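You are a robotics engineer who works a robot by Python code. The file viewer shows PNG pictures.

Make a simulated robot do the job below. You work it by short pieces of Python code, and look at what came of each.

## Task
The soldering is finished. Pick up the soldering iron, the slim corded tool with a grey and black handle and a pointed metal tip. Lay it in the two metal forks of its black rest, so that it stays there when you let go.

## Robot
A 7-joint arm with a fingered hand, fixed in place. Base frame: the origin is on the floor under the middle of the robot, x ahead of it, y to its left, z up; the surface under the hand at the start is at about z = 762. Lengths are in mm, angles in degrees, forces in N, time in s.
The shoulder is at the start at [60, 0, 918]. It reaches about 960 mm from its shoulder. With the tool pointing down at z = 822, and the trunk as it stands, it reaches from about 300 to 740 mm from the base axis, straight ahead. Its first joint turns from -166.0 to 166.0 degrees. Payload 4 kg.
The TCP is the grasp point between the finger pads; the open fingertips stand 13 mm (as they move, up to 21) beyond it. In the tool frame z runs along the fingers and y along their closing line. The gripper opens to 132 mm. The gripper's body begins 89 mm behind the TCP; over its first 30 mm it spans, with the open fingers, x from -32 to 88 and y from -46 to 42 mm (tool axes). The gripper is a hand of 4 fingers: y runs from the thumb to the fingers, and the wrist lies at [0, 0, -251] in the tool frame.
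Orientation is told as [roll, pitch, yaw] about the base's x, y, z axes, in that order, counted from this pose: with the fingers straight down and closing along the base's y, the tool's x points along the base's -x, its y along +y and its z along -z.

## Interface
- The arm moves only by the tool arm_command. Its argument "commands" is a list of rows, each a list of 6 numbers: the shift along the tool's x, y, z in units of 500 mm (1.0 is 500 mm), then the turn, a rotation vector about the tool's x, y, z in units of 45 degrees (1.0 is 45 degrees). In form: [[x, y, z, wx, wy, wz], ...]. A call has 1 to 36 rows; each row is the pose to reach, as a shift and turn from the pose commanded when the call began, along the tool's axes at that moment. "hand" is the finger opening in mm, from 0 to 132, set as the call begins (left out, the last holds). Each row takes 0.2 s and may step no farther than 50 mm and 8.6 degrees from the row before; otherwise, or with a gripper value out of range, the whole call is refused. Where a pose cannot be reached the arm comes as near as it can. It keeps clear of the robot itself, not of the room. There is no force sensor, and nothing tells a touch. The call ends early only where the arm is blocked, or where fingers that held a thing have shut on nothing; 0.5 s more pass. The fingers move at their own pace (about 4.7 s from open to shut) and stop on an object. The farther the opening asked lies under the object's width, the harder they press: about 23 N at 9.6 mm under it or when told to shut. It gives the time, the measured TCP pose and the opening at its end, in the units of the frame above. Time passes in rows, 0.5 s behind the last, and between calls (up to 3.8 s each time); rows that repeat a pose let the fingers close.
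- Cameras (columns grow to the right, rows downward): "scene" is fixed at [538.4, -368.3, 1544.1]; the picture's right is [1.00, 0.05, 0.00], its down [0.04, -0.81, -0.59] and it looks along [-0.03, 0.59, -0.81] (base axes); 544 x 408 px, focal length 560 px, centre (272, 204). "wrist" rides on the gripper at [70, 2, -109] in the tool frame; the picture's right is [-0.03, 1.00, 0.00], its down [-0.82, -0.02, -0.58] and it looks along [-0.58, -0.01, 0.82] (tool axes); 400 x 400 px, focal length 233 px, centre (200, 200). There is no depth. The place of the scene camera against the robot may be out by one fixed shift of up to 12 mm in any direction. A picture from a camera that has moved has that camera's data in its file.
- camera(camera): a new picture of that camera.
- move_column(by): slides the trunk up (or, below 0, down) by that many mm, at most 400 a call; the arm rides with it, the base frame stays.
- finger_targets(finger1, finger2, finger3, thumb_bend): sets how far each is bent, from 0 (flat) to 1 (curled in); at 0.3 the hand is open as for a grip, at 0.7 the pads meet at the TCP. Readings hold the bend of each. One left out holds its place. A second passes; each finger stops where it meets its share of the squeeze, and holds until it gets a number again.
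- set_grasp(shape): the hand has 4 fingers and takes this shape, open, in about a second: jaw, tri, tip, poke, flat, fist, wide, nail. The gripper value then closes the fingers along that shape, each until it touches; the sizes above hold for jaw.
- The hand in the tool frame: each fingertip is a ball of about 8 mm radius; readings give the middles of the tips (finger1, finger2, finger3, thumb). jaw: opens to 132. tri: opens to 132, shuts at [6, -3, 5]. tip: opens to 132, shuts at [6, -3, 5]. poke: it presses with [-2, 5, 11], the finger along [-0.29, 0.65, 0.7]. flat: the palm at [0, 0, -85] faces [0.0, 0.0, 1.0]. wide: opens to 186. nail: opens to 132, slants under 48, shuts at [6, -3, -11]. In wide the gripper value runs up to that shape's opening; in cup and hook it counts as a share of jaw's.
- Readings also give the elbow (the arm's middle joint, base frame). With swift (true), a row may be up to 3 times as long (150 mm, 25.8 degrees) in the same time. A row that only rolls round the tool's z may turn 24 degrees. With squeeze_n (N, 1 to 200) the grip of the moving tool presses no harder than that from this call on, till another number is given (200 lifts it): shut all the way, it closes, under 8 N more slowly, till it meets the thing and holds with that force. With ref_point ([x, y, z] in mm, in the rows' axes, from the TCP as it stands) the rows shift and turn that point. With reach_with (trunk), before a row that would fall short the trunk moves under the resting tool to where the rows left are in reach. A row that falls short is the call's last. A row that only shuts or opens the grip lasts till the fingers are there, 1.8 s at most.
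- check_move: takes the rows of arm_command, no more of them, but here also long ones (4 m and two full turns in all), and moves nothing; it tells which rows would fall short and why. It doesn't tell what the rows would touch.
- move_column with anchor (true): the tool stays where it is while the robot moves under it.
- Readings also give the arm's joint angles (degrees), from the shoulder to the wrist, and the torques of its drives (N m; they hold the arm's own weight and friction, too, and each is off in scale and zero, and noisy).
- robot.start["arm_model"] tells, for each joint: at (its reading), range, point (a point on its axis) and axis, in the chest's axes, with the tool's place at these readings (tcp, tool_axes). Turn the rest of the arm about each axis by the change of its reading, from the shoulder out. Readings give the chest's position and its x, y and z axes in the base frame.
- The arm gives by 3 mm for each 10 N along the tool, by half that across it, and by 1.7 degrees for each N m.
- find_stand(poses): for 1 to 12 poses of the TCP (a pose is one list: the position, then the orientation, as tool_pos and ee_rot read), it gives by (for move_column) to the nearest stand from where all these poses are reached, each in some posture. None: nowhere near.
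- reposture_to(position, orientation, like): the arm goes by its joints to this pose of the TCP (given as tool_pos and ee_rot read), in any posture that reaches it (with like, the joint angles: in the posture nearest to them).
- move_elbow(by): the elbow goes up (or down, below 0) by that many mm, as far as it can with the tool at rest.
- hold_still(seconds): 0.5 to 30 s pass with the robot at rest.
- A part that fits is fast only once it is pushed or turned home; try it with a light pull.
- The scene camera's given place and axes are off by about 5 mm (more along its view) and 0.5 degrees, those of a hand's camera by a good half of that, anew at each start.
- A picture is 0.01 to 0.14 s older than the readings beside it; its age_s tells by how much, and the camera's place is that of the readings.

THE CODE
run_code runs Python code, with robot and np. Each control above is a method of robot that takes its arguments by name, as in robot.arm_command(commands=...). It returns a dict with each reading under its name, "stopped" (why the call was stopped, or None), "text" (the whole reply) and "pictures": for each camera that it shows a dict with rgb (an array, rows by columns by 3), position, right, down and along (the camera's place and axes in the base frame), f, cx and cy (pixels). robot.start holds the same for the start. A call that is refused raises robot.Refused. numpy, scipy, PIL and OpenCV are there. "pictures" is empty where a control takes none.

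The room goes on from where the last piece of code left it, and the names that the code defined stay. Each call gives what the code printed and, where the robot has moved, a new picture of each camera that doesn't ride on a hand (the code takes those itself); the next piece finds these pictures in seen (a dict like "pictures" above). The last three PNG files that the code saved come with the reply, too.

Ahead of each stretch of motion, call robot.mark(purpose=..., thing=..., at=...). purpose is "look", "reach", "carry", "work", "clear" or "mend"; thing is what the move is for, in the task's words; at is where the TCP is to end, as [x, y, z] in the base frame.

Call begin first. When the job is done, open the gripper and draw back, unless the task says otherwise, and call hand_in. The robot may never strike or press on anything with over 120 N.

Request:
begin()

```text
The code runs in /workdir/runs/start0.
time: 0.0
tool_pos: [428.6, -23.6, 1043.0]
ee_rot: [-0.1, 0.0, 0.0]
opening: 132.1
shape: jaw
bend: [0.3, 0.3, 0.3, 0.3]
fingertips: [[17.9, 73.9, 4.4], [-17.9, 74.0, 5.3], [-18.3, -73.6, 5.0], [18.2, -73.9, 4.6]]
joint angles: [2.1, -0.1, -1.5, 95.4, 0.0, 84.7, -93.6]
joint torques: [-0.37, -9.12, 0.27, -6.86, -0.06, 0.02, -0.02]
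elbow: [95.5, -2.1, 1290.1]
trunk travel left (down, up): [-363.0, 227.0]
chest position: [0.7, 0.4, 918.1]
chest axes: [[1.0, -0.0002, -0.0001], [0.0002, 1.0, 0.0], [0.0001, 0.0, 1.0]]
at 0 s; pictures: scene
```

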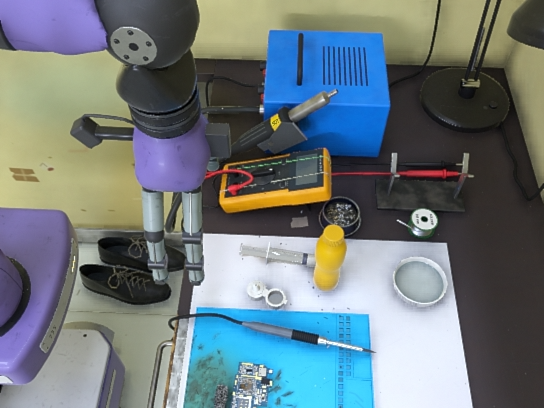

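```python
from PIL import Image
import cv2
print(robot.start.keys())
print(robot.start['arm_model'])
s=robot.camera(camera='scene')['pictures']['scene']
w=robot.camera(camera='wrist')['pictures']['wrist']
for p in (s,w): print({k:v for k,v in p.items() if k!='rgb'})
def crop(p,box,k,name):
    im=Image.fromarray(p['rgb']).crop(box)
    im=im.resize((im.width*k,im.height*k),Image.BICUBIC); im.save(name)
crop(s,(340,120,500,250),7,'a.png')
crop(s,(160,280,400,400),5,'b.png')
crop(w,(0,0,400,400),2,'c.png')
s0=s;w0=w
```

```text
dict_keys(['stopped', 'text', 'time', 'tool_pos', 'ee_rot', 'opening', 'shape', 'bend', 'fingertips', 'joint angles', 'joint torques', 'elbow', 'trunk travel left (down, up)', 'chest position', 'chest axes', 'pictures', 'arm_model'])
{'at': [2.08, -0.06, -1.52, 95.37, -0.01, 84.69, -93.59], 'range': [[-164.0, 164.0], [-84.0, 118.0], [-147.0, 147.0], [2.0, 147.0], [-164.0, 164.0], [-115.0, 115.0], [-172.0, 172.0]], 'point': [[59.9, 0.0, -165.4], [59.9, 0.0, 0.2], [59.7, 0.0, 111.1], [96.9, -2.4, 369.9], [205.4, -9.2, 397.4], [428.7, -23.3, 376.7], [428.7, -23.3, 306.7]], 'axis': [[0.0001, 0.0, -1.0], [0.0364, 0.9993, 0.0], [-0.0011, 0.0, 1.0], [0.0629, 0.998, 0.0001], [0.9937, -0.0627, -0.0924], [0.0629, 0.998, 0.0], [0.0002, 0.0, -1.0]], 'slides': [False, False, False, False, False, False, False], 'tcp': [428.7, -23.3, 125.3], 'tool_axes': [[-1.0, 0.0003, -0.0002], [0.0003, 1.0, 0.0], [0.0002, 0.0, -1.0]]}
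{'position': array([ 538.4, -368.3, 1544.1]), 'right': array([0.9989, 0.0473, 0.    ]), 'down': array([ 0.0382, -0.8075, -0.5887]), 'along': array([-0.0278,  0.588 , -0.8084]), 'f': 560.5, 'cx': 272.0, 'cy': 204.0, 'age_s': 0.125}
{'position': array([ 361.2,  -21.5, 1151.2]), 'right': array([ 2.410e-02,  9.997e-01, -7.000e-04]), 'down': array([ 0.8161, -0.0192,  0.5775]), 'along': array([ 0.5773, -0.0145, -0.8164]), 'f': 232.6, 'cx': 200.0, 'cy': 200.0, 'age_s': 0.117}
at 0 s; pictures: a.png, b.png, c.png
```

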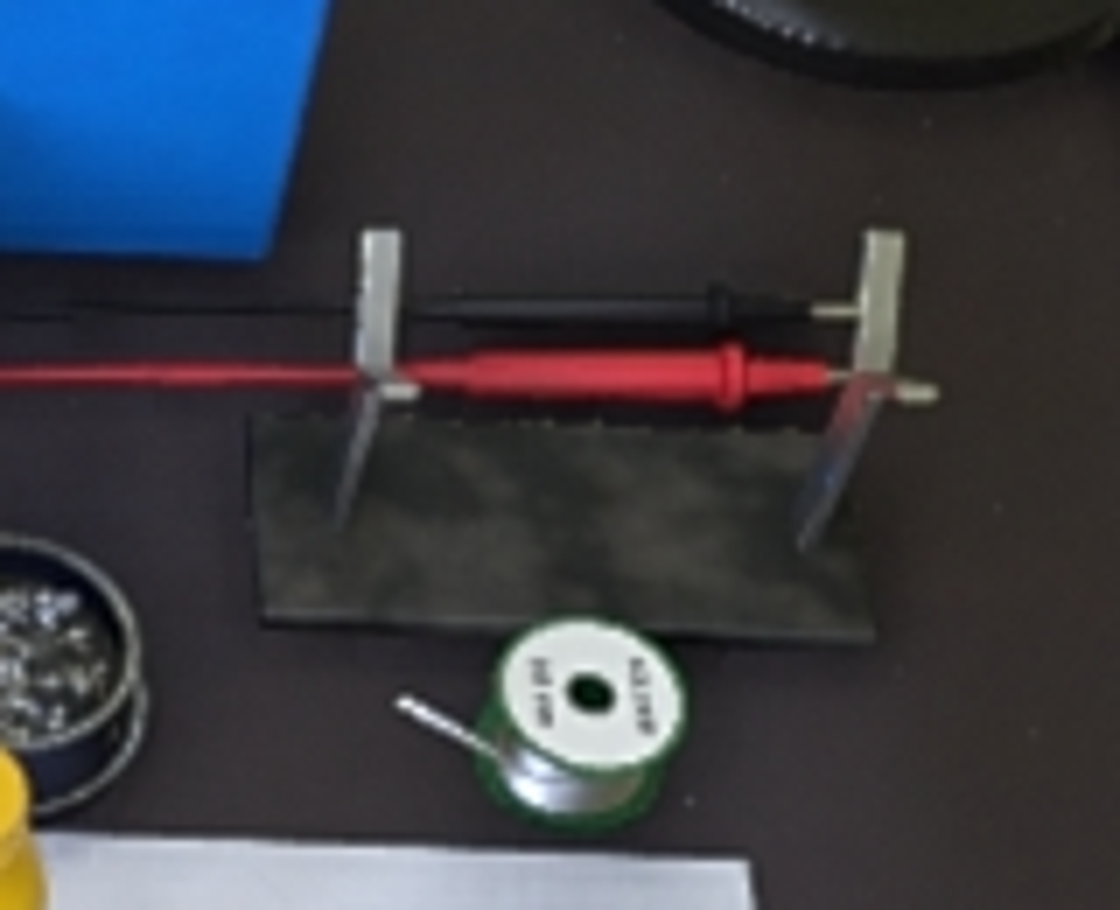

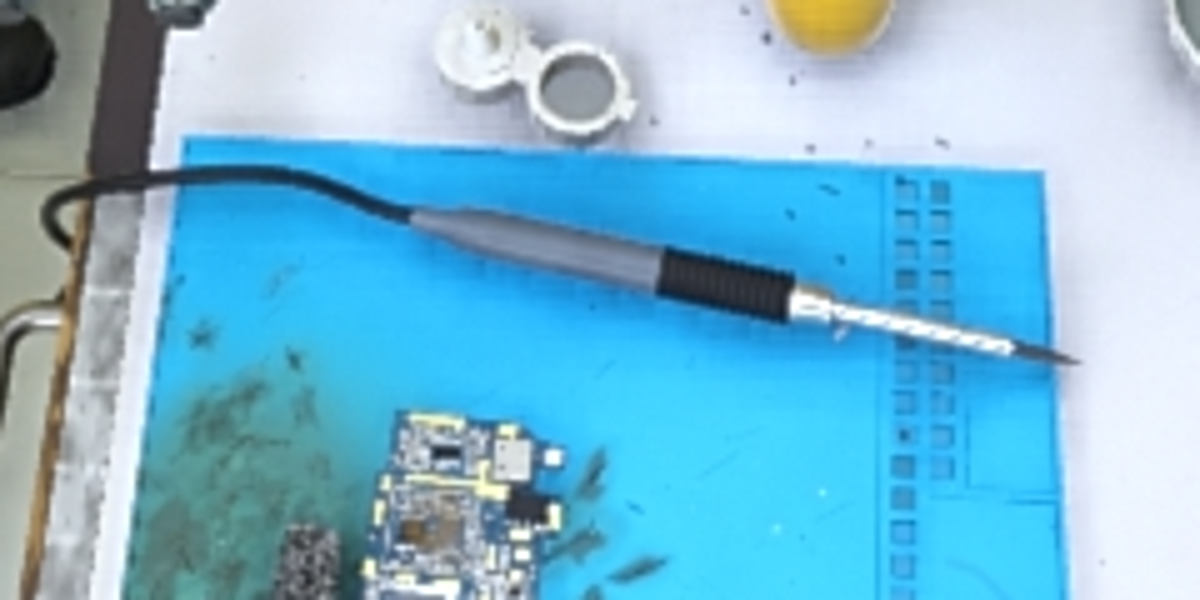

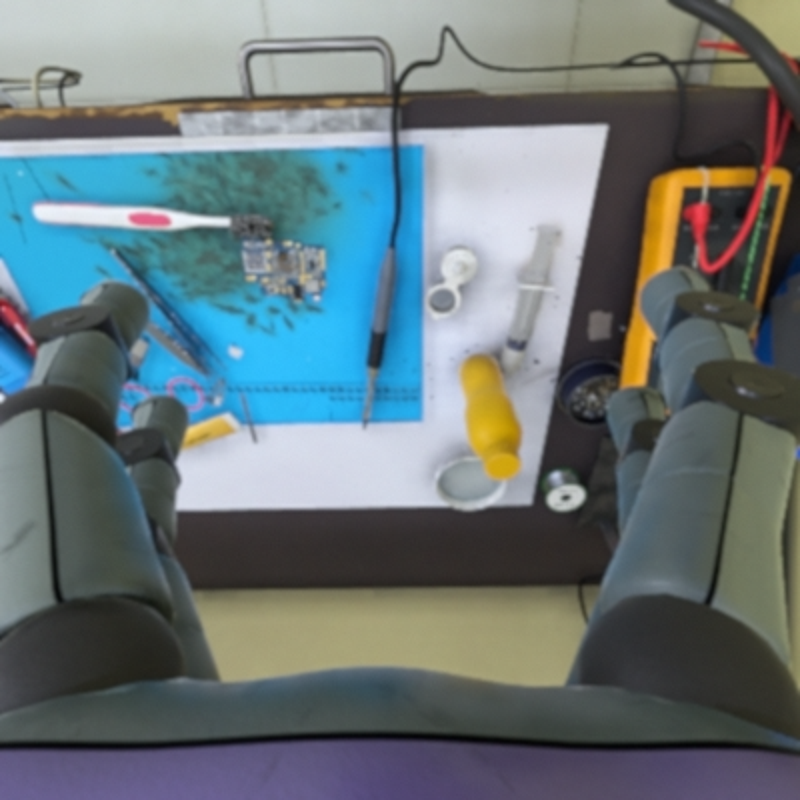

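```python
def ray(p,u,v):
    d=p['along']+p['right']*(u-p['cx'])/p['f']+p['down']*(v-p['cy'])/p['f']
    return np.array(p['position'],float), d/np.linalg.norm(d)
def onz(p,u,v,z):
    o,d=ray(p,u,v); return o+d*(z-o[2])/d[2]
def proj(p,X):
    d=np.array(X,float)-p['position']; z=d@p['along']
    return np.array([p['cx']+p['f']*(d@p['right'])/z,p['cy']+p['f']*(d@p['down'])/z])
def tri(obs):
    A=np.zeros((3,3));b=np.zeros(3)
    for p,u,v in obs:
        o,d=ray(p,u,v);M=np.eye(3)-np.outer(d,d);A+=M;b+=M@o
    X=np.linalg.solve(A,b)
    return X,[np.round(proj(p,X)-[u,v],1) for p,u,v in obs]
np.set_printoptions(precision=1,suppress=True)
def avg(cam,n=8):
    ps=[robot.camera(camera=cam)['pictures'][cam] for i in range(n)]
    p=dict(ps[-1]); p['rgb']=np.mean([q['rgb'].astype(float) for q in ps],0).round().astype(np.uint8); return p
s0=avg('scene');w0=avg('wrist')
crop(w0,(150,100,280,260),7,'a.png')
crop(s0,(365,140,485,220),10,'b.png')
crop(s0,(150,0,544,300),3,'c.png')
for n,a,b in [('rear',(242.5,323.2),(196,124)),('gb',(292,334.3),(188.5,166.5)),('be',(318,339.8),(187,183.5)),('tip',(376.4,352.4),(182.5,214.5)),('matc1',(197,307.4),(211.5,73)),('matc2',(368.8,314.4),(211.5,210)),('cap',(334,234),(251.5,233))]:
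    print(n,tri([(s0,*a),(w0,*b)]),onz(s0,*a,772),onz(w0,*b,772))
for a in [(375.4,179.4),(377.5,207.5),(465,210),(461,182),(388,196),(454.5,198.5)]: print(a,onz(s0,*a,768))
```

```text
rear (array([477.8, -29.9, 777.8]), [array([-0.9,  0.8]), array([0.7, 0.9])]) [478.6 -26.1 772. ] [478.2 -31.1 772. ]
gb (array([550.8, -45.5, 782. ]), [array([-0.8,  0.9]), array([0.6, 0.7])]) [552.1 -40.  772. ] [554.5 -47.3 772. ]
be (array([588.4, -50.4, 777.7]), [array([-0.8,  0.9]), array([0.7, 0.6])]) [589.9 -46.6 772. ] [590.3 -52.  772. ]
tip (array([671.4, -63.6, 768.9]), [array([-1.5,  2.1]), array([1.3, 1.2])]) [673.2 -61.6 772. ] [665.6 -65.7 772. ]
matc1 (array([407.1,  -5.4, 772.7]), [array([-1. ,  0.6]), array([0.6, 1.1])]) [408.4  -4.  772. ] [405.7  -6.3 772. ]
matc2 (array([665. ,  -2.2, 763. ]), [array([-1.2,  1.9]), array([1.2, 1.1])]) [665.6  -3.2 772. ] [655.1  -5.2 772. ]
cap (array([602.4,  50.7, 899.8]), [array([-0.7,  1.8]), array([1.5, 1.1])]) [616.3 137.3 772. ] [721.7  83.9 772. ]
(375.4, 179.4) [691.9 258.6 768. ]
(377.5, 207.5) [691.7 197.3 768. ]
(465, 210) [840.  199.1 768. ]
(461, 182) [842.3 259.9 768. ]
(388, 196) [711.5 222.8 768. ]
(454.5, 198.5) [825.7 222.8 768. ]
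at 0 s; pictures: a.png, b.png, c.png
```

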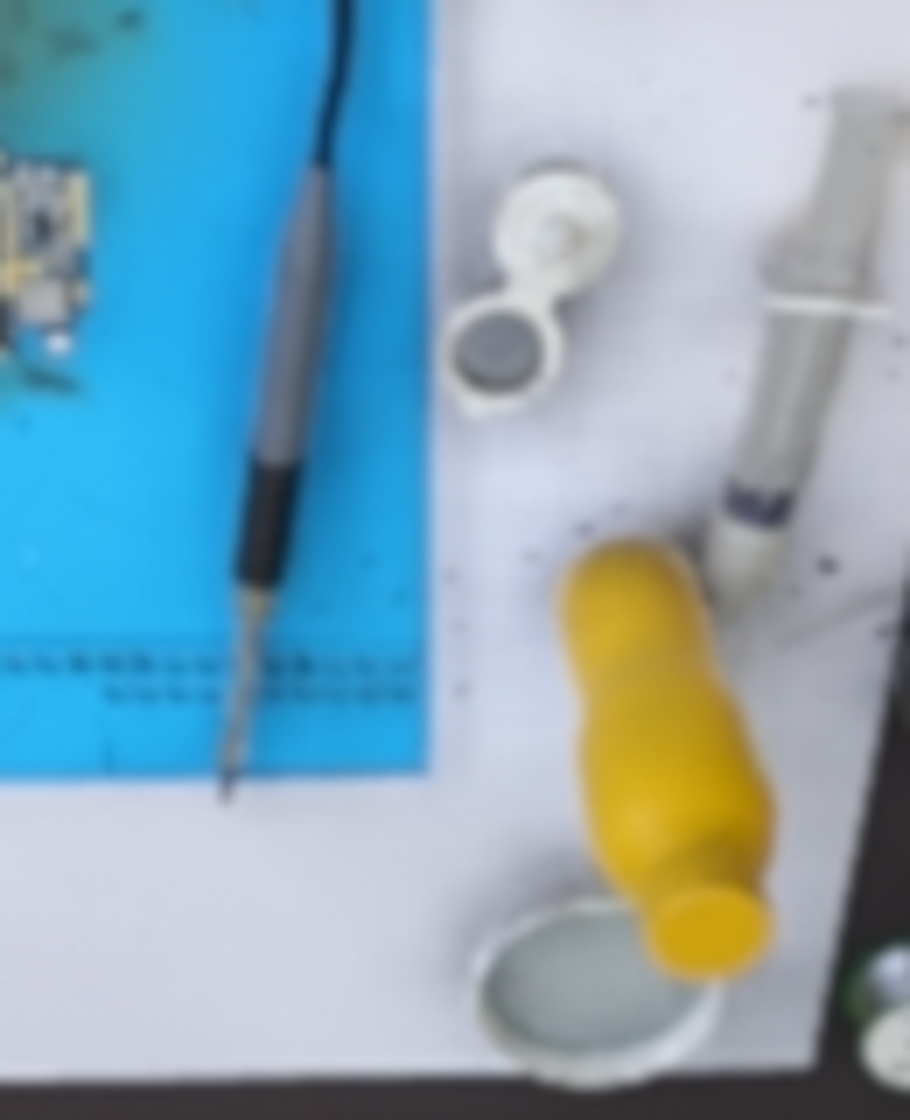

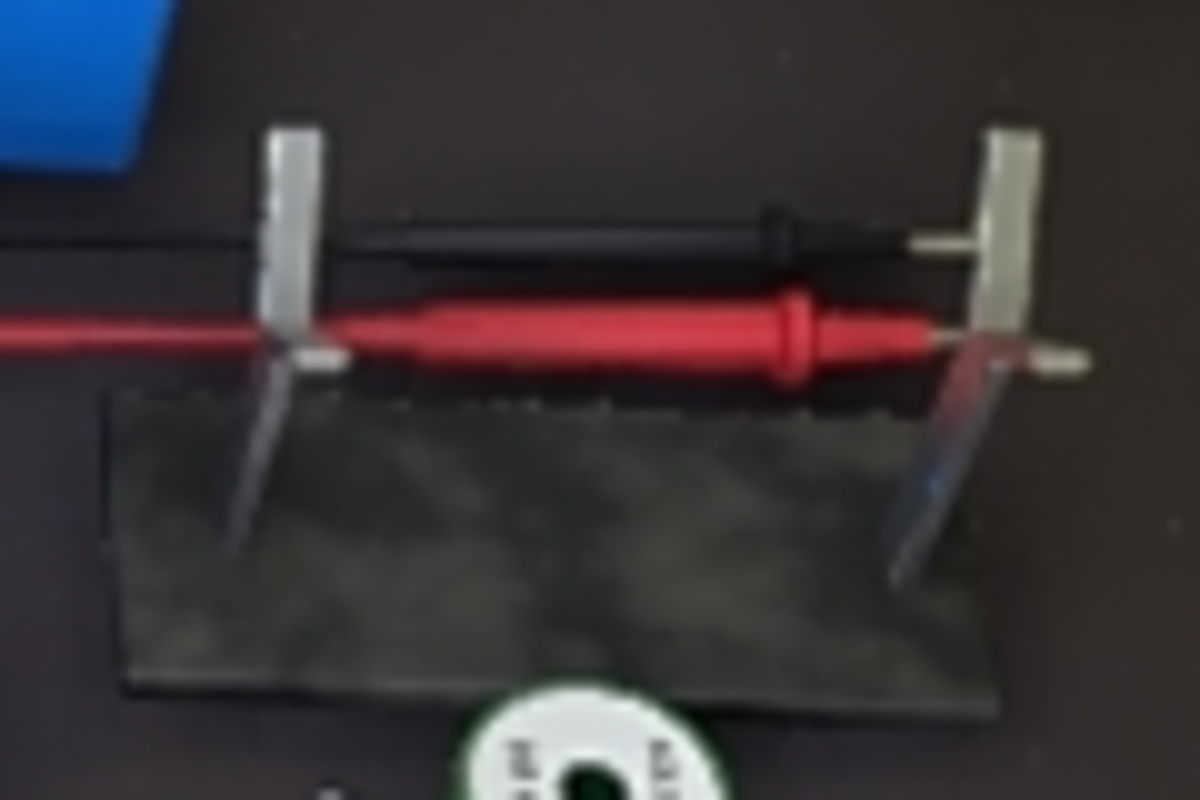

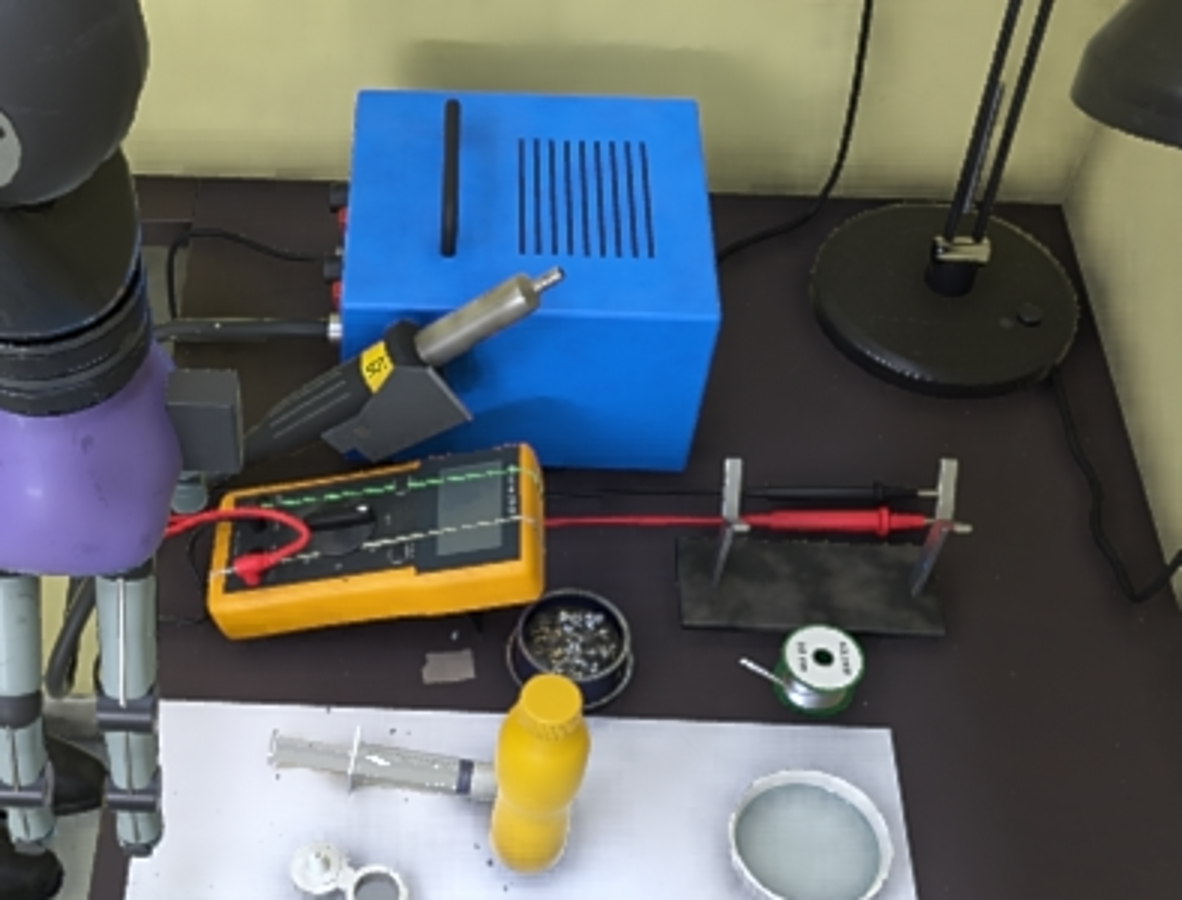

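```python
from scipy.spatial.transform import Rotation as Rot, Slerp
from scipy.optimize import least_squares
from PIL import ImageDraw
R0=np.diag([-1.,1,-1])
def Rof(rpy): return Rot.from_euler('xyz',rpy,degrees=True).as_matrix()@R0
def rpyof(R): return Rot.from_matrix(R@R0.T).as_euler('xyz',degrees=True)
def ony(p,u,v,y):
    o,d=ray(p,u,v); return o+d*(y-o[1])/d[1]
def over(p,box,k,name,pts,rad=None):
    im=Image.fromarray(p['rgb']).crop(box); im=im.resize((im.width*k,im.height*k),Image.BICUBIC); d=ImageDraw.Draw(im)
    for i,X in enumerate(pts):
        u,v=(proj(p,X)-box[:2])*k
        r=3 if rad is None else (rad if np.isscalar(rad) else rad[i])*p['f']/((np.array(X)-p['position'])@p['along'])*k
        d.ellipse([u-r,v-r,u+r,v+r],outline=(255,0,0))
    im.save(name)
def tips(r): return np.array(r['tool_pos'])+np.array(r['fingertips'])@Rof(r['ee_rot']).T
over(s0,(130,220,230,300),10,'a.png',tips(robot.start),8)
over(w0,(0,0,400,400),3,'b.png',tips(robot.start),8)
for far,near,bot in [((394.6,153),(397.2,175.6),(393.5,174)),((466.4,153),(471,176),(464.6,174))]:
    f=lambda z:(onz(s0,*far,z[0])[1]+onz(s0,*near,z[0])[1])/2-228.7
    z=least_squares(f,[850]).x[0]
    print(onz(s0,*far,z),onz(s0,*near,z),ony(s0,*bot,228.7))
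for x in (750,760):
  for roll in (0,20,30,40):
    for pitch in (0,-3,-6,-10):
        r=robot.find_stand(poses=[[x,226,840,roll,pitch,0]])
        print(x,roll,pitch,r['text'][:110].replace('\n',' '))
```

```text
[711.4 252.7 846.4] [711.7 204.7 846.4] [712.1 228.7 821.1]
[827.2 252.9 852.4] [826.9 204.5 852.4] [827.4 228.7 827.8]
750 0 0 by: None
750 0 -3 by: None
750 0 -6 by: None
750 0 -10 by: None
750 20 0 by: None
750 20 -3 by: None
750 20 -6 by: None
750 20 -10 by: 100.0
750 30 0 by: None
750 30 -3 by: None
750 30 -6 by: None
750 30 -10 by: 100.0
750 40 0 by: None
750 40 -3 by: None
750 40 -6 by: None
750 40 -10 by: 100.0
760 0 0 by: None
760 0 -3 by: None
760 0 -6 by: None
760 0 -10 by: None
760 20 0 by: None
760 20 -3 by: None
760 20 -6 by: None
760 20 -10 by: None
760 30 0 by: None
760 30 -3 by: None
760 30 -6 by: None
760 30 -10 by: None
760 40 0 by: None
760 40 -3 by: None
760 40 -6 by: None
760 40 -10 by: None
at 0 s; pictures: scene, a.png, b.png
```

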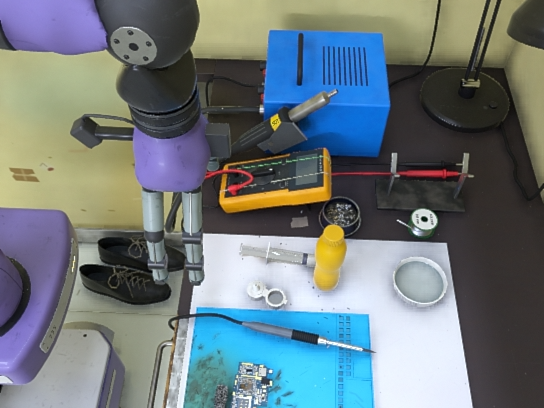

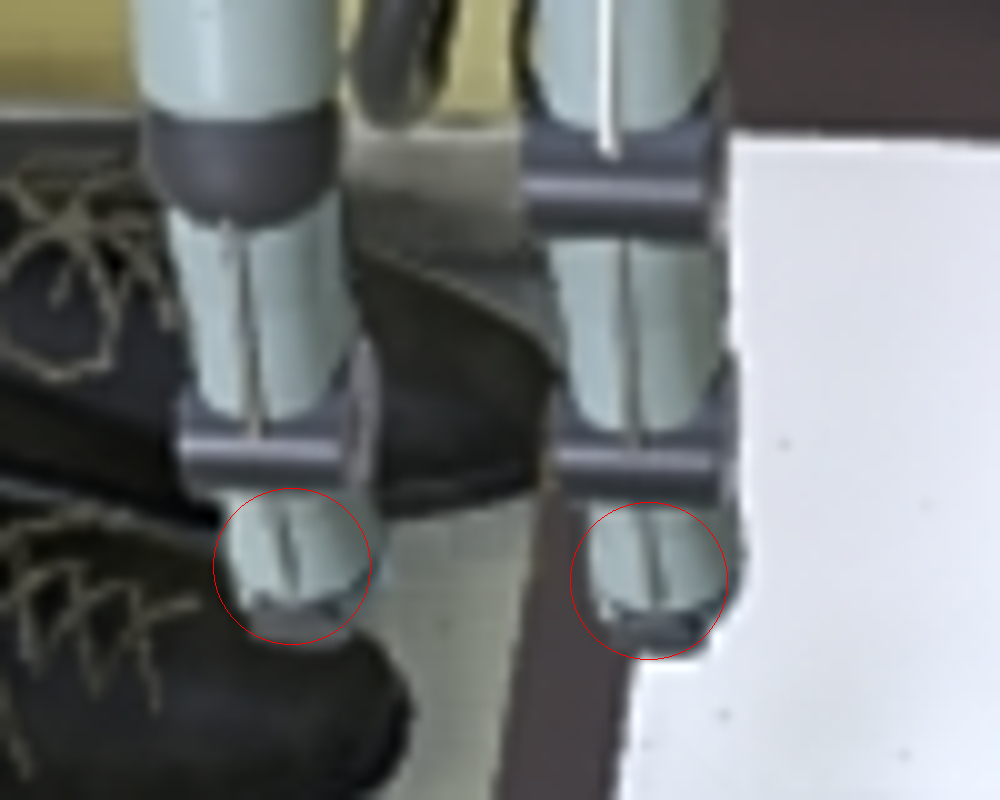

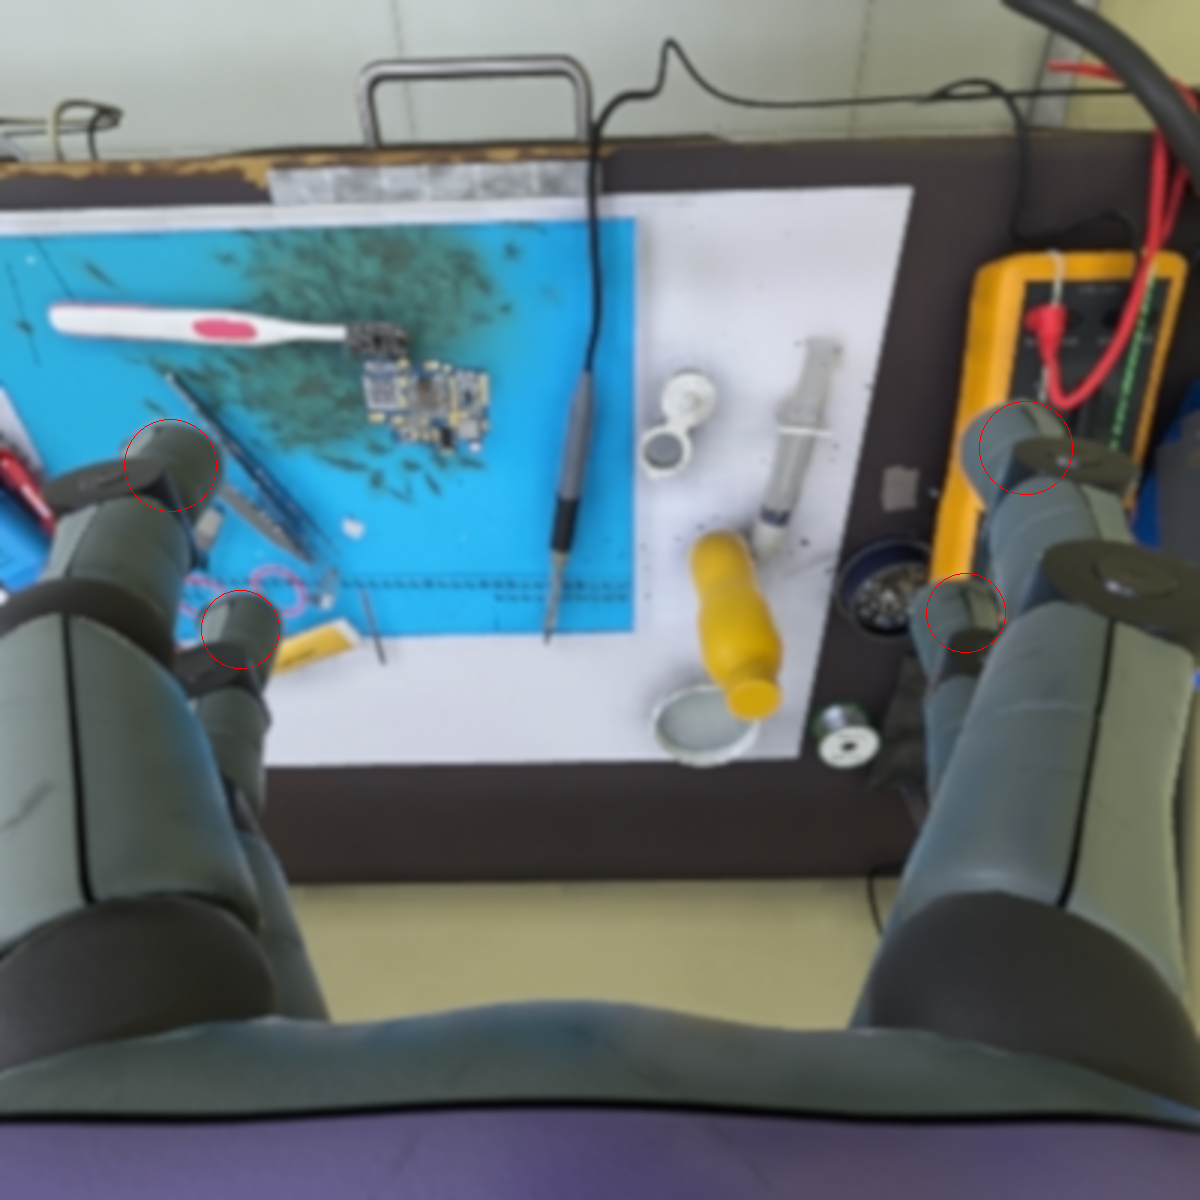

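```python
cmdP=np.array(robot.start['tool_pos'],float); cmdR=Rof([0,0,0])
def rows_for(poses):
    return [[*(cmdR.T@(np.array(P)-cmdP)/500),*(Rot.from_matrix(cmdR.T@R).as_rotvec(degrees=True)/45)] for P,R in poses]
def line(P0,R0_,P1,R1,n,ease=True):
    sl=Slerp([0,1],Rot.from_matrix([R0_,R1])); out=[]
    for i in range(1,n+1):
        t=i/n
        if ease: t=0.5*t+0.5*(3*t*t-2*t**3)
        out.append((np.array(P0)*(1-t)+np.array(P1)*t,sl(min(t,1)).as_matrix()))
    return out
for roll,pitch in [(20,0),(30,0),(40,0),(20,-3),(30,-3),(40,-3),(20,-6),(30,-6),(0,-10),(15,-10),(0,-15),(0,-20)]:
    P=np.array([753,226,835-130]);R=Rof([roll,pitch,0])
    r=robot.check_move(commands=rows_for(line(cmdP,cmdR,P,R,20)))
    print(roll,pitch,round(np.linalg.norm(P-251*R[:,2]-[60.6,0,918])),r['text'][:330].replace('\n',' '))
```

```text
20 0 707 would fall short: row 20 (row 20: the arm is stretched; short by 5.0 mm and 0.0 degrees; no clear posture reaches the last pose from here; it does with the tool turned by [11.0, -10.0, -4.0] degrees about the base axes; with reach_with the robot looks for a place from which the rows are in reach) fingertips at the last pose, as 
30 0 700 every row is in reach fingertips at the last pose, as now bent (base frame): [[735.0, 293.0, 738.0], [771.0, 293.0, 738.0], [771.0, 165.0, 664.0], [735.0, 165.0, 664.0]]
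40 0 696 every row is in reach fingertips at the last pose, as now bent (base frame): [[735.0, 286.0, 749.0], [771.0, 286.0, 749.0], [771.0, 173.0, 654.0], [735.0, 173.0, 654.0]]
20 -3 695 every row is in reach fingertips at the last pose, as now bent (base frame): [[734.0, 297.0, 725.0], [770.0, 297.0, 727.0], [773.0, 158.0, 676.0], [737.0, 158.0, 674.0]]
30 -3 688 every row is in reach fingertips at the last pose, as now bent (base frame): [[734.0, 293.0, 737.0], [770.0, 293.0, 739.0], [774.0, 165.0, 665.0], [738.0, 165.0, 663.0]]
40 -3 686 every row is in reach fingertips at the last pose, as now bent (base frame): [[733.0, 286.0, 748.0], [769.0, 286.0, 750.0], [774.0, 173.0, 655.0], [738.0, 173.0, 653.0]]
20 -6 683 every row is in reach fingertips at the last pose, as now bent (base frame): [[733.0, 297.0, 724.0], [769.0, 297.0, 728.0], [774.0, 158.0, 677.0], [739.0, 158.0, 673.0]]
30 -6 677 every row is in reach fingertips at the last pose, as now bent (base frame): [[732.0, 293.0, 736.0], [768.0, 293.0, 740.0], [776.0, 165.0, 666.0], [740.0, 165.0, 662.0]]
0 -10 688 every row is in reach fingertips at the last pose, as now bent (base frame): [[737.0, 300.0, 697.0], [772.0, 300.0, 703.0], [772.0, 152.0, 703.0], [736.0, 152.0, 697.0]]
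15 -10 670 every row is in reach fingertips at the last pose, as now bent (base frame): [[733.0, 299.0, 716.0], [769.0, 299.0, 722.0], [775.0, 156.0, 685.0], [740.0, 156.0, 678.0]]
0 -15 668 every row is in reach fingertips at the last pose, as now bent (base frame): [[737.0, 300.0, 696.0], [772.0, 300.0, 705.0], [772.0, 152.0, 705.0], [737.0, 152.0, 696.0]]
0 -20 648 every row is in reach fingertips at the last pose, as now bent (base frame): [[738.0, 300.0, 694.0], [772.0, 300.0, 707.0], [772.0, 152.0, 707.0], [738.0, 152.0, 694.0]]
at 0 s; pictures: scene
```

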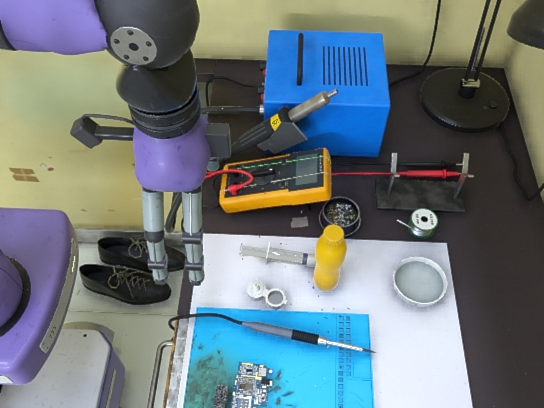

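```python
def go(poses,**kw):
    global cmdP,cmdR,last
    r=robot.arm_command(commands=[[float(x) for x in row] for row in rows_for(poses)],**kw)
    cmdP=np.array(poses[-1][0],float);cmdR=poses[-1][1];last=r
    print(r['text']); print('stopped',r['stopped'])
    return r
P=np.array([553,-44,835.]);R=Rof([0,-2,-10])
robot.mark(purpose='reach',thing='soldering iron',at=[555,-44,780])
r=go(line(cmdP,cmdR,P,R,15),hand=40)
s1=avg('scene');w1=avg('wrist')
crop(w1,(0,0,400,400),3,'a.png')
over(s1,(220,230,390,370),6,'b.png',tips(r),8)
r1=r
```

```text
time: 3.5
tool_pos: [553.5, -44.2, 835.8]
ee_rot: [0.0, -1.9, -9.8]
opening: 39.3
shape: jaw
bend: [0.58, 0.58, 0.58, 0.58]
fingertips: [[19.0, 27.2, 5.2], [-17.7, 27.7, 4.8], [-18.0, -27.1, 4.6], [17.5, -27.8, 5.0]]
joint angles: [3.2, 25.0, -2.4, 98.5, 1.1, 54.6, -86.2]
joint torques: [-0.06, -16.6, -0.19, -5.81, -0.06, -0.11, -0.02]
elbow: [248.0, -13.4, 1236.9]
joints allow a turn about the tool's z of: [310.0, -140.0]
trunk travel left (down, up): [-363.0, 227.0]
chest position: [0.7, 0.4, 918.1]
chest axes: [[1.0, -0.0002, -0.0001], [0.0002, 1.0, 0.0], [0.0001, 0.0, 1.0]]
stopped None
at 4 s; pictures: scene, a.png, b.png
```

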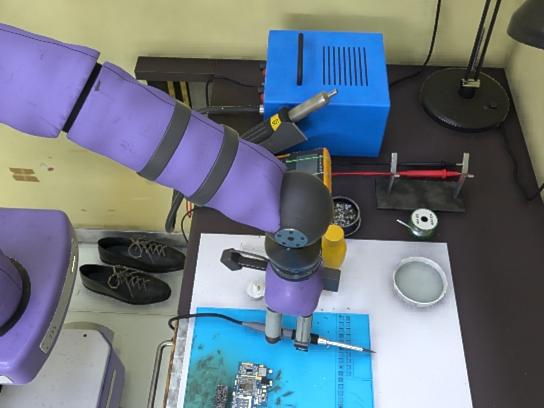

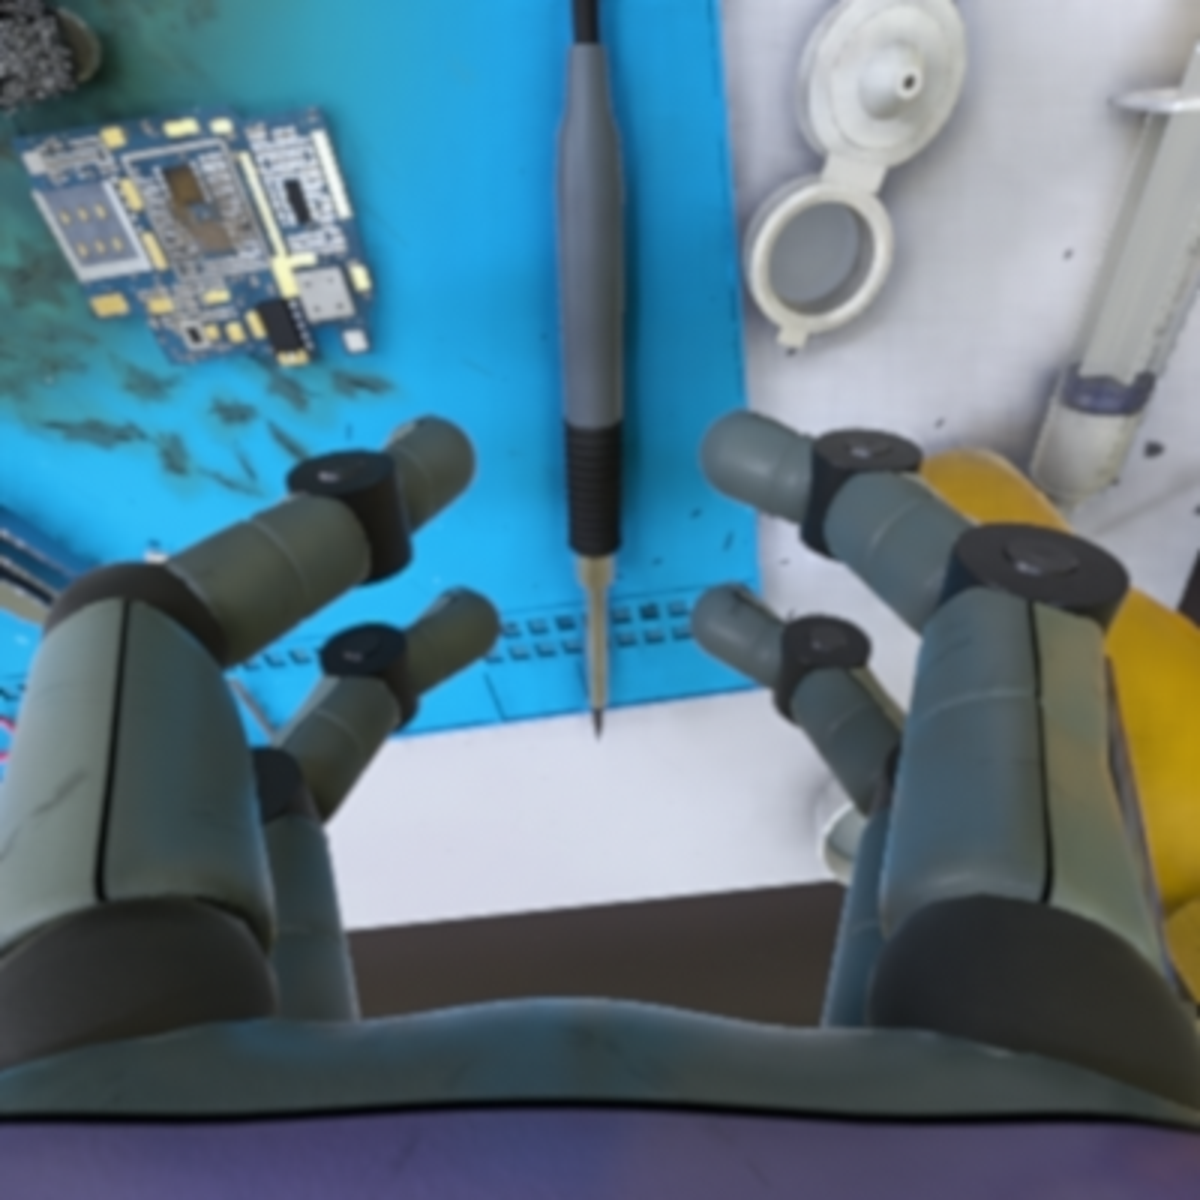

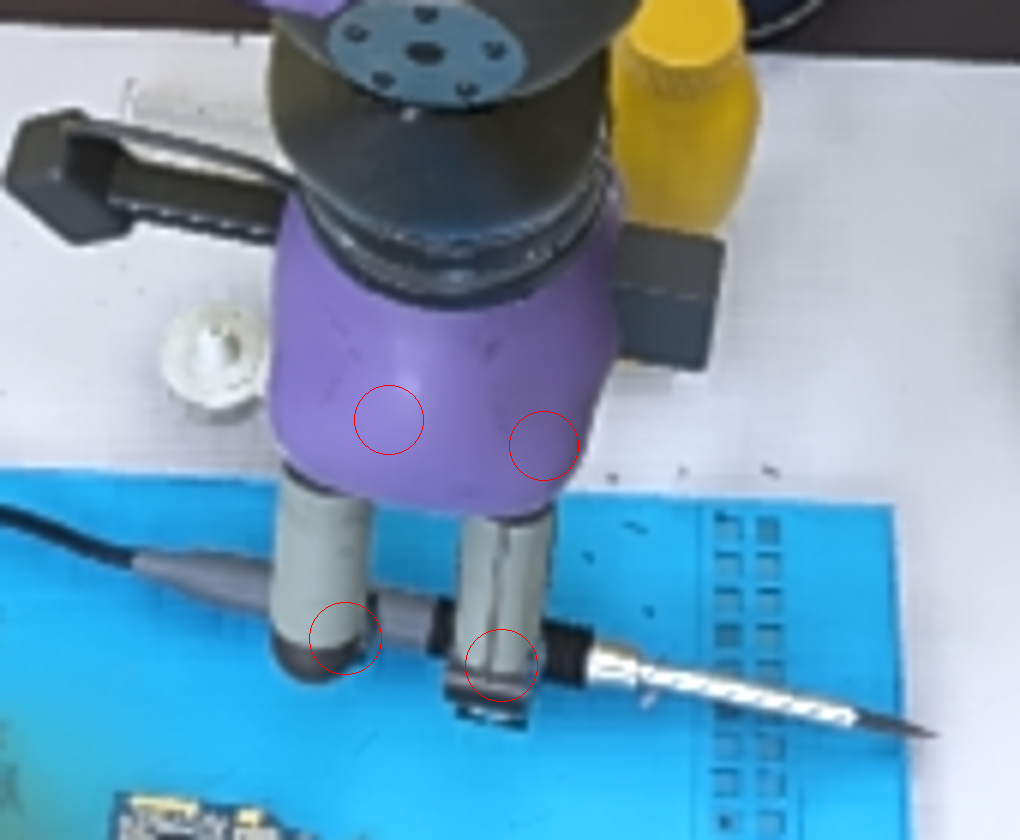

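```python
def grid(p,box,k,name,step=10):
    im=Image.fromarray(p['rgb']).crop(box); im=im.resize((im.width*k,im.height*k),Image.BICUBIC); d=ImageDraw.Draw(im)
    for u in range(-(-box[0]//step)*step,box[2],step):
        d.line([(u-box[0])*k,0,(u-box[0])*k,8],fill=(255,0,0)); d.text(((u-box[0])*k+2,8),str(u),fill=(255,0,0))
    for v in range(-(-box[1]//step)*step,box[3],step):
        d.line([0,(v-box[1])*k,8,(v-box[1])*k],fill=(255,0,0)); d.text((10,(v-box[1])*k-4),str(v),fill=(255,0,0))
    im.save(name)
grid(w0,(110,100,290,250),7,'a.png')
grid(s0,(220,215,390,408),6,'b.png')
a=np.hstack([s0['rgb'][215:300,305:360],s1['rgb'][215:300,305:360]])
Image.fromarray(a).resize((1100,850),Image.BICUBIC).save('c.png')
print({k:v for k,v in w1.items() if k!='rgb'})
R1=Rof(r1['ee_rot']);P1=np.array(r1['tool_pos'])
def intool(p,u,v,x,P,R):
    o,d=ray(p,u,v);o=R.T@(o-P);d=R.T@d; return o+d*(x-o[0])/d[0]
print(intool(w1,1040/3,557/3,28,P1,R1),intool(w1,868/3,447/3,26.5,P1,R1),intool(w1,825/3,640/3,-9.5,P1,R1))
```

```text
{'position': array([482.4, -30. , 941.9]), 'right': array([0.2, 1. , 0. ]), 'down': array([ 0.8, -0.2,  0.6]), 'along': array([ 0.6, -0.1, -0.8]), 'f': 232.6, 'cx': 200.0, 'cy': 200.0, 'age_s': 0.129}
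[ 28.   48.1 -44.8] [ 26.5  40.4 -11.4] [ -9.5  39.7 -12. ]
at 4 s; pictures: a.png, b.png, c.png
```

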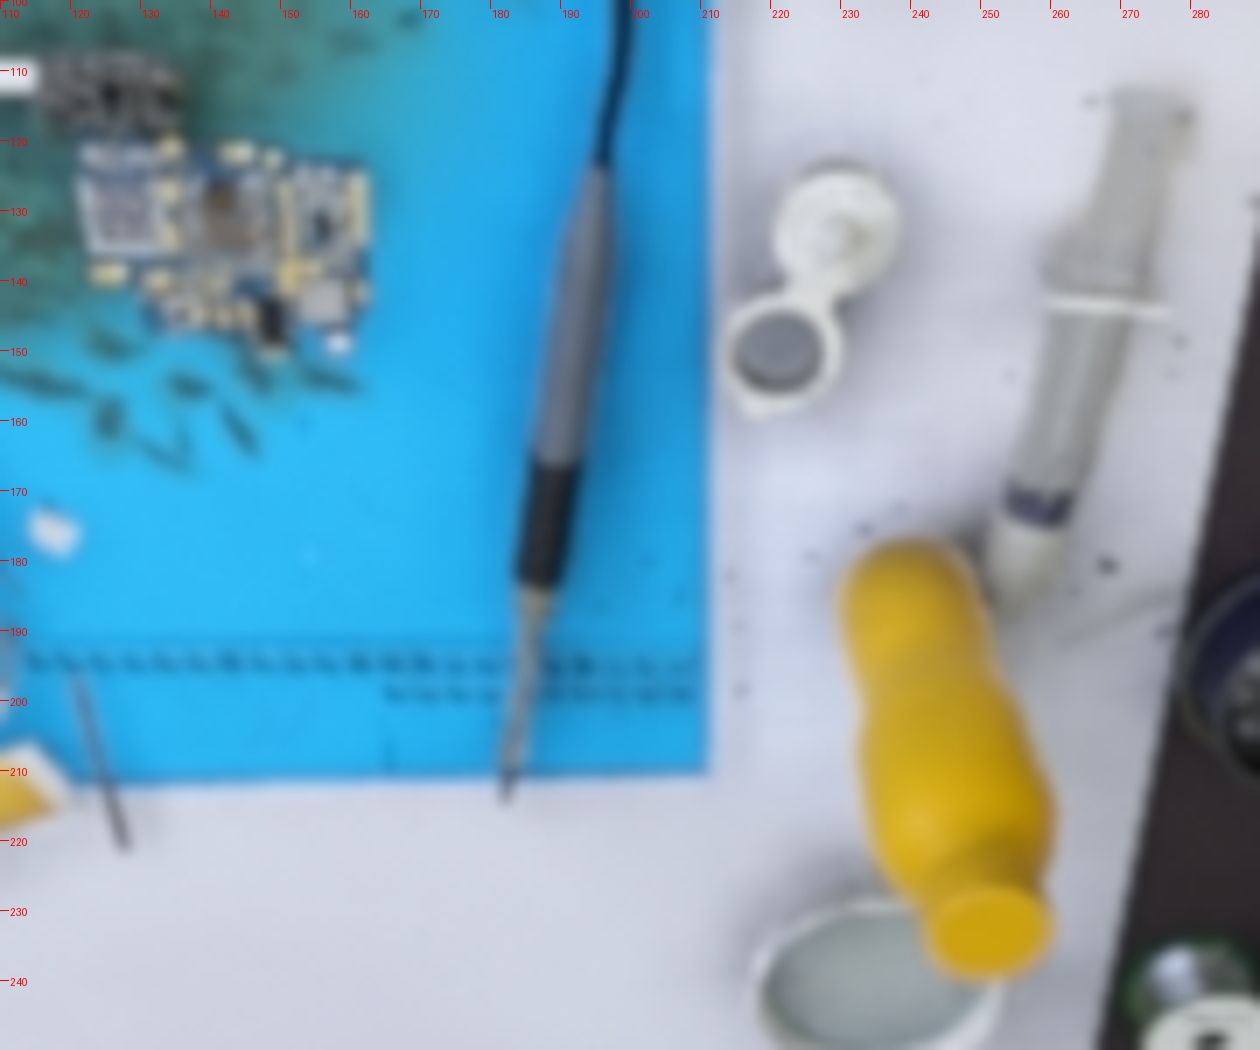

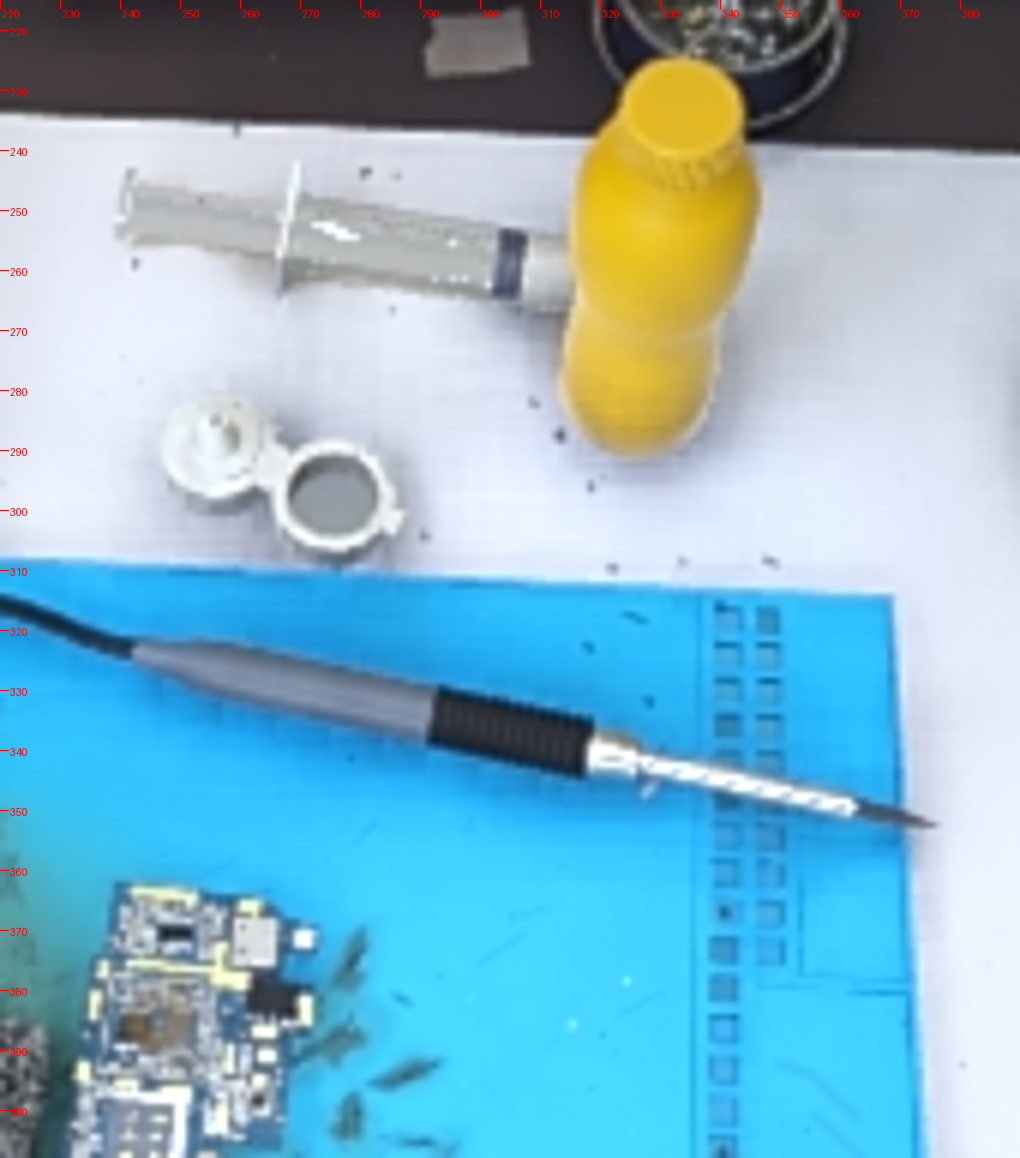

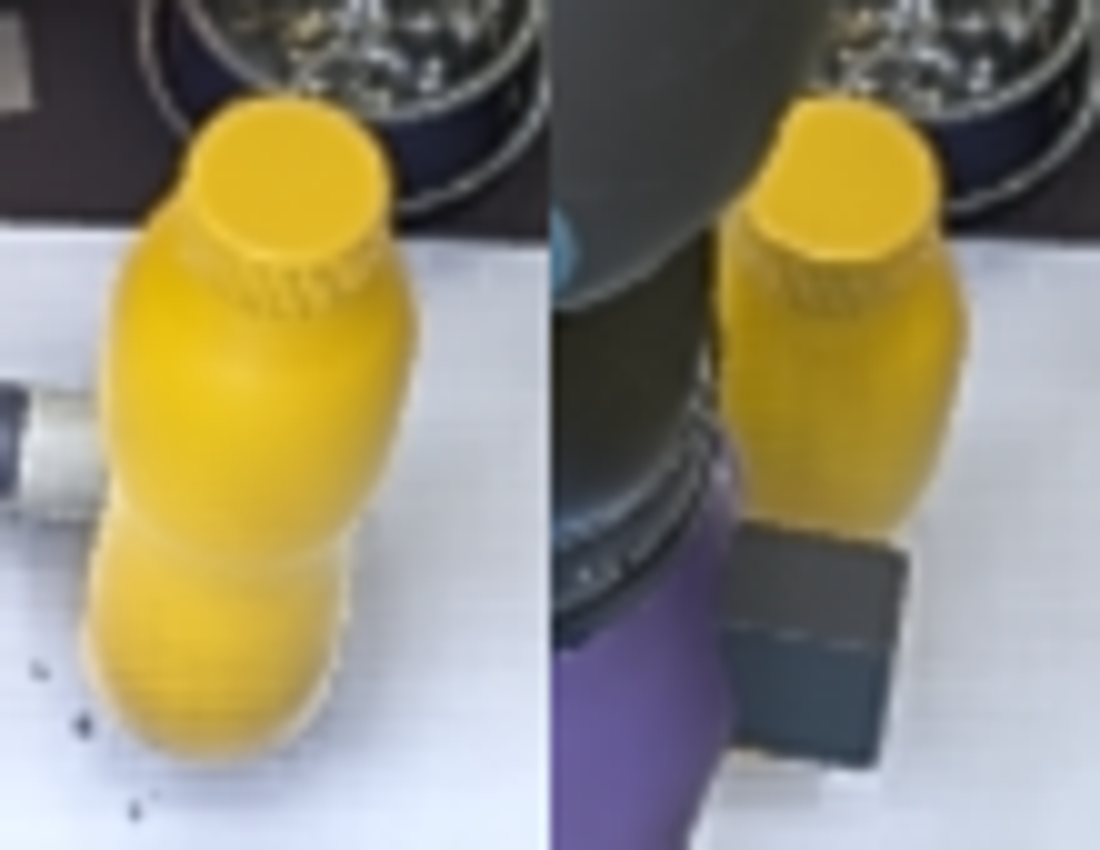

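```python
S=lambda X,Y:('s',220+X/6,215+Y/6); W0=lambda X,Y:('w0',110+X/7,100+Y/7); W1=lambda X,Y:('w1',X/3,Y/3)
views={'s':(s0,None),'w0':(w0,robot.start),'w1':(w1,r1)}
F={'chip':[S(304,938),W0(338,343),W1(355,340)],'m_corner':[S(892,597),W0(709,773)],'p3':[W0(1107,565),W1(1154,449)],
'p4':[S(392,310),W0(1011,376),W1(1067,254)],'p5':[S(533,402),W0(901,508),W1(939,423)],'p6':[S(559,435),W0(865,529)],'p7':[S(591,487),W0(812,557)],
'tip':[S(938,825),W0(504,803),W1(598,741)],'rear':[S(133,651),W0(600,166),W1(586,43)],'m10':[S(636,617),W0(648,561),W1(729,542)],'m11':[S(588,647),W1(683,508)],
'ring':[S(333,493),W0(778,353),W1(818,257)],'m14':[S(350,960),W0(330,380),W1(360,382)],'m15':[S(402,998),W0(303,424),W1(349,431)],'p16':[S(135,264),W0(1093,101)],
'bottle':[S(683,105),W0(989,933)],'p18':[S(365,173),W0(1180,341)],'p19':[S(424,536),W1(802,376)],'m20':[S(727,725),W0(583,668),W1(649,611)]}
t1=tips(r1);t0=tips(robot.start)
K=[(t1[3],W1(432,459),1.5),(t1[0],W1(743,453),1.5),(t1[2],W1(464,622),1.5),(t1[1],W1(727,620),1.5),(t0[3],('s',159.5,276.8),1.0),(t0[2],('s',195.5,277.8),1.0)]
def corr(p,r,x):
    q=dict(p)
    if r is None: dp=x[0:3];dR=Rot.from_rotvec(x[3:6],degrees=True).as_matrix()
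    else:
        R=Rof(r['ee_rot']);dp=R@x[6:9];dR=Rot.from_rotvec(R@x[9:12],degrees=True).as_matrix()
    q['position']=p['position']+dp
    for k in('right','down','along'):q[k]=dR@p[k]
    return q
def bundle(F,K,zprior=None):
    names=list(F);X0=[tri([(views[c][0],u,v) for c,u,v in F[n]])[0] for n in names]
    sig=np.array([6]*3+[.4]*3+[2]*3+[.3]*3)
    def res(x):
        C={c:corr(*views[c],x) for c in views};o=list(x[:12]/sig)
        for i,n in enumerate(names):
            X=x[14+3*i:17+3*i]
            for c,u,v in F[n]:o+=list((proj(C[c],X)-[u,v])/0.4)
            if n[0]=='p':o.append((X[2]-x[12])/0.3)
            if n[0]=='m':o.append((X[2]-x[13])/0.3)
        for X,(c,u,v),sg in K:o+=list((proj(C[c],X)-[u,v])/sg)
        if zprior: o.append((x[12]-zprior[0])/zprior[1])
        return np.array(o)
    sol=least_squares(res,np.r_[np.zeros(12),762,765,np.ravel(X0)],loss='soft_l1')
    cov=np.linalg.inv(sol.jac.T@sol.jac)
    print('cost',sol.cost,len(sol.fun),np.round(sol.x[:14],2).tolist(),np.sqrt(np.diag(cov))[:14])
    return sol.x[:14],{n:sol.x[14+3*i:17+3*i] for i,n in enumerate(names)}
xc,PT=bundle(F,K)
for n in PT:print(n,PT[n])
w1c=corr(w1,r1,xc)
z=xc[13]+7
for n,a,b in [('g1',(557,180),(624,180)),('g2',(563,410),(622,410)),('b1',(565,440),(622,440)),('b2',(569,545),(621,545))]:
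    A=onz(w1c,a[0]/3,a[1]/3,z);B=onz(w1c,b[0]/3,b[1]/3,z);print(n,(A+B)/2,np.linalg.norm(A-B))
```

```text
cost 55.54857727879783 134 [-2.12, 4.45, -3.15, -0.35, 0.02, -0.21, 1.39, 1.82, -2.28, 0.12, -0.3, -0.07, 764.68, 767.73] [2.8 2.9 3.1 0.2 0.2 0.2 0.8 0.5 1.3 0.1 0.1 0.2 1.8 1.6]
chip [522.4 -97.4 770.2]
m_corner [663.9  -4.3 767.7]
p3 [594.9 106.3 764.7]
p4 [537.8  72.6 764.6]
p5 [575.4  47.1 764.7]
p6 [581.7  38.2 764.7]
p7 [590.   24.  764.7]
tip [670.  -66.3 776.9]
rear [478.  -30.2 775.4]
m10 [600.5 -12.6 767.7]
m11 [586.8 -24.2 767.7]
ring [523.7  12.  778.3]
m14 [ 533.3 -101.4  767.8]
m15 [ 545.4 -109.7  767.7]
p16 [469.1  84.1 764.7]
bottle [601.4  50.2 902.8]
p18 [529.1 114.8 764.7]
p19 [554.8  10.6 764.7]
m20 [622.4 -40.  767.8]
g1 [500.1 -33.9 774.7] 14.028486988941093
g2 [549.4 -43.6 774.7] 14.950497574610383
b1 [557.5 -45.  774.7] 14.850903888001342
b2 [589.5 -51.1 774.7] 15.03147622453684
at 4 s; pictures: none, as the robot has not moved
```

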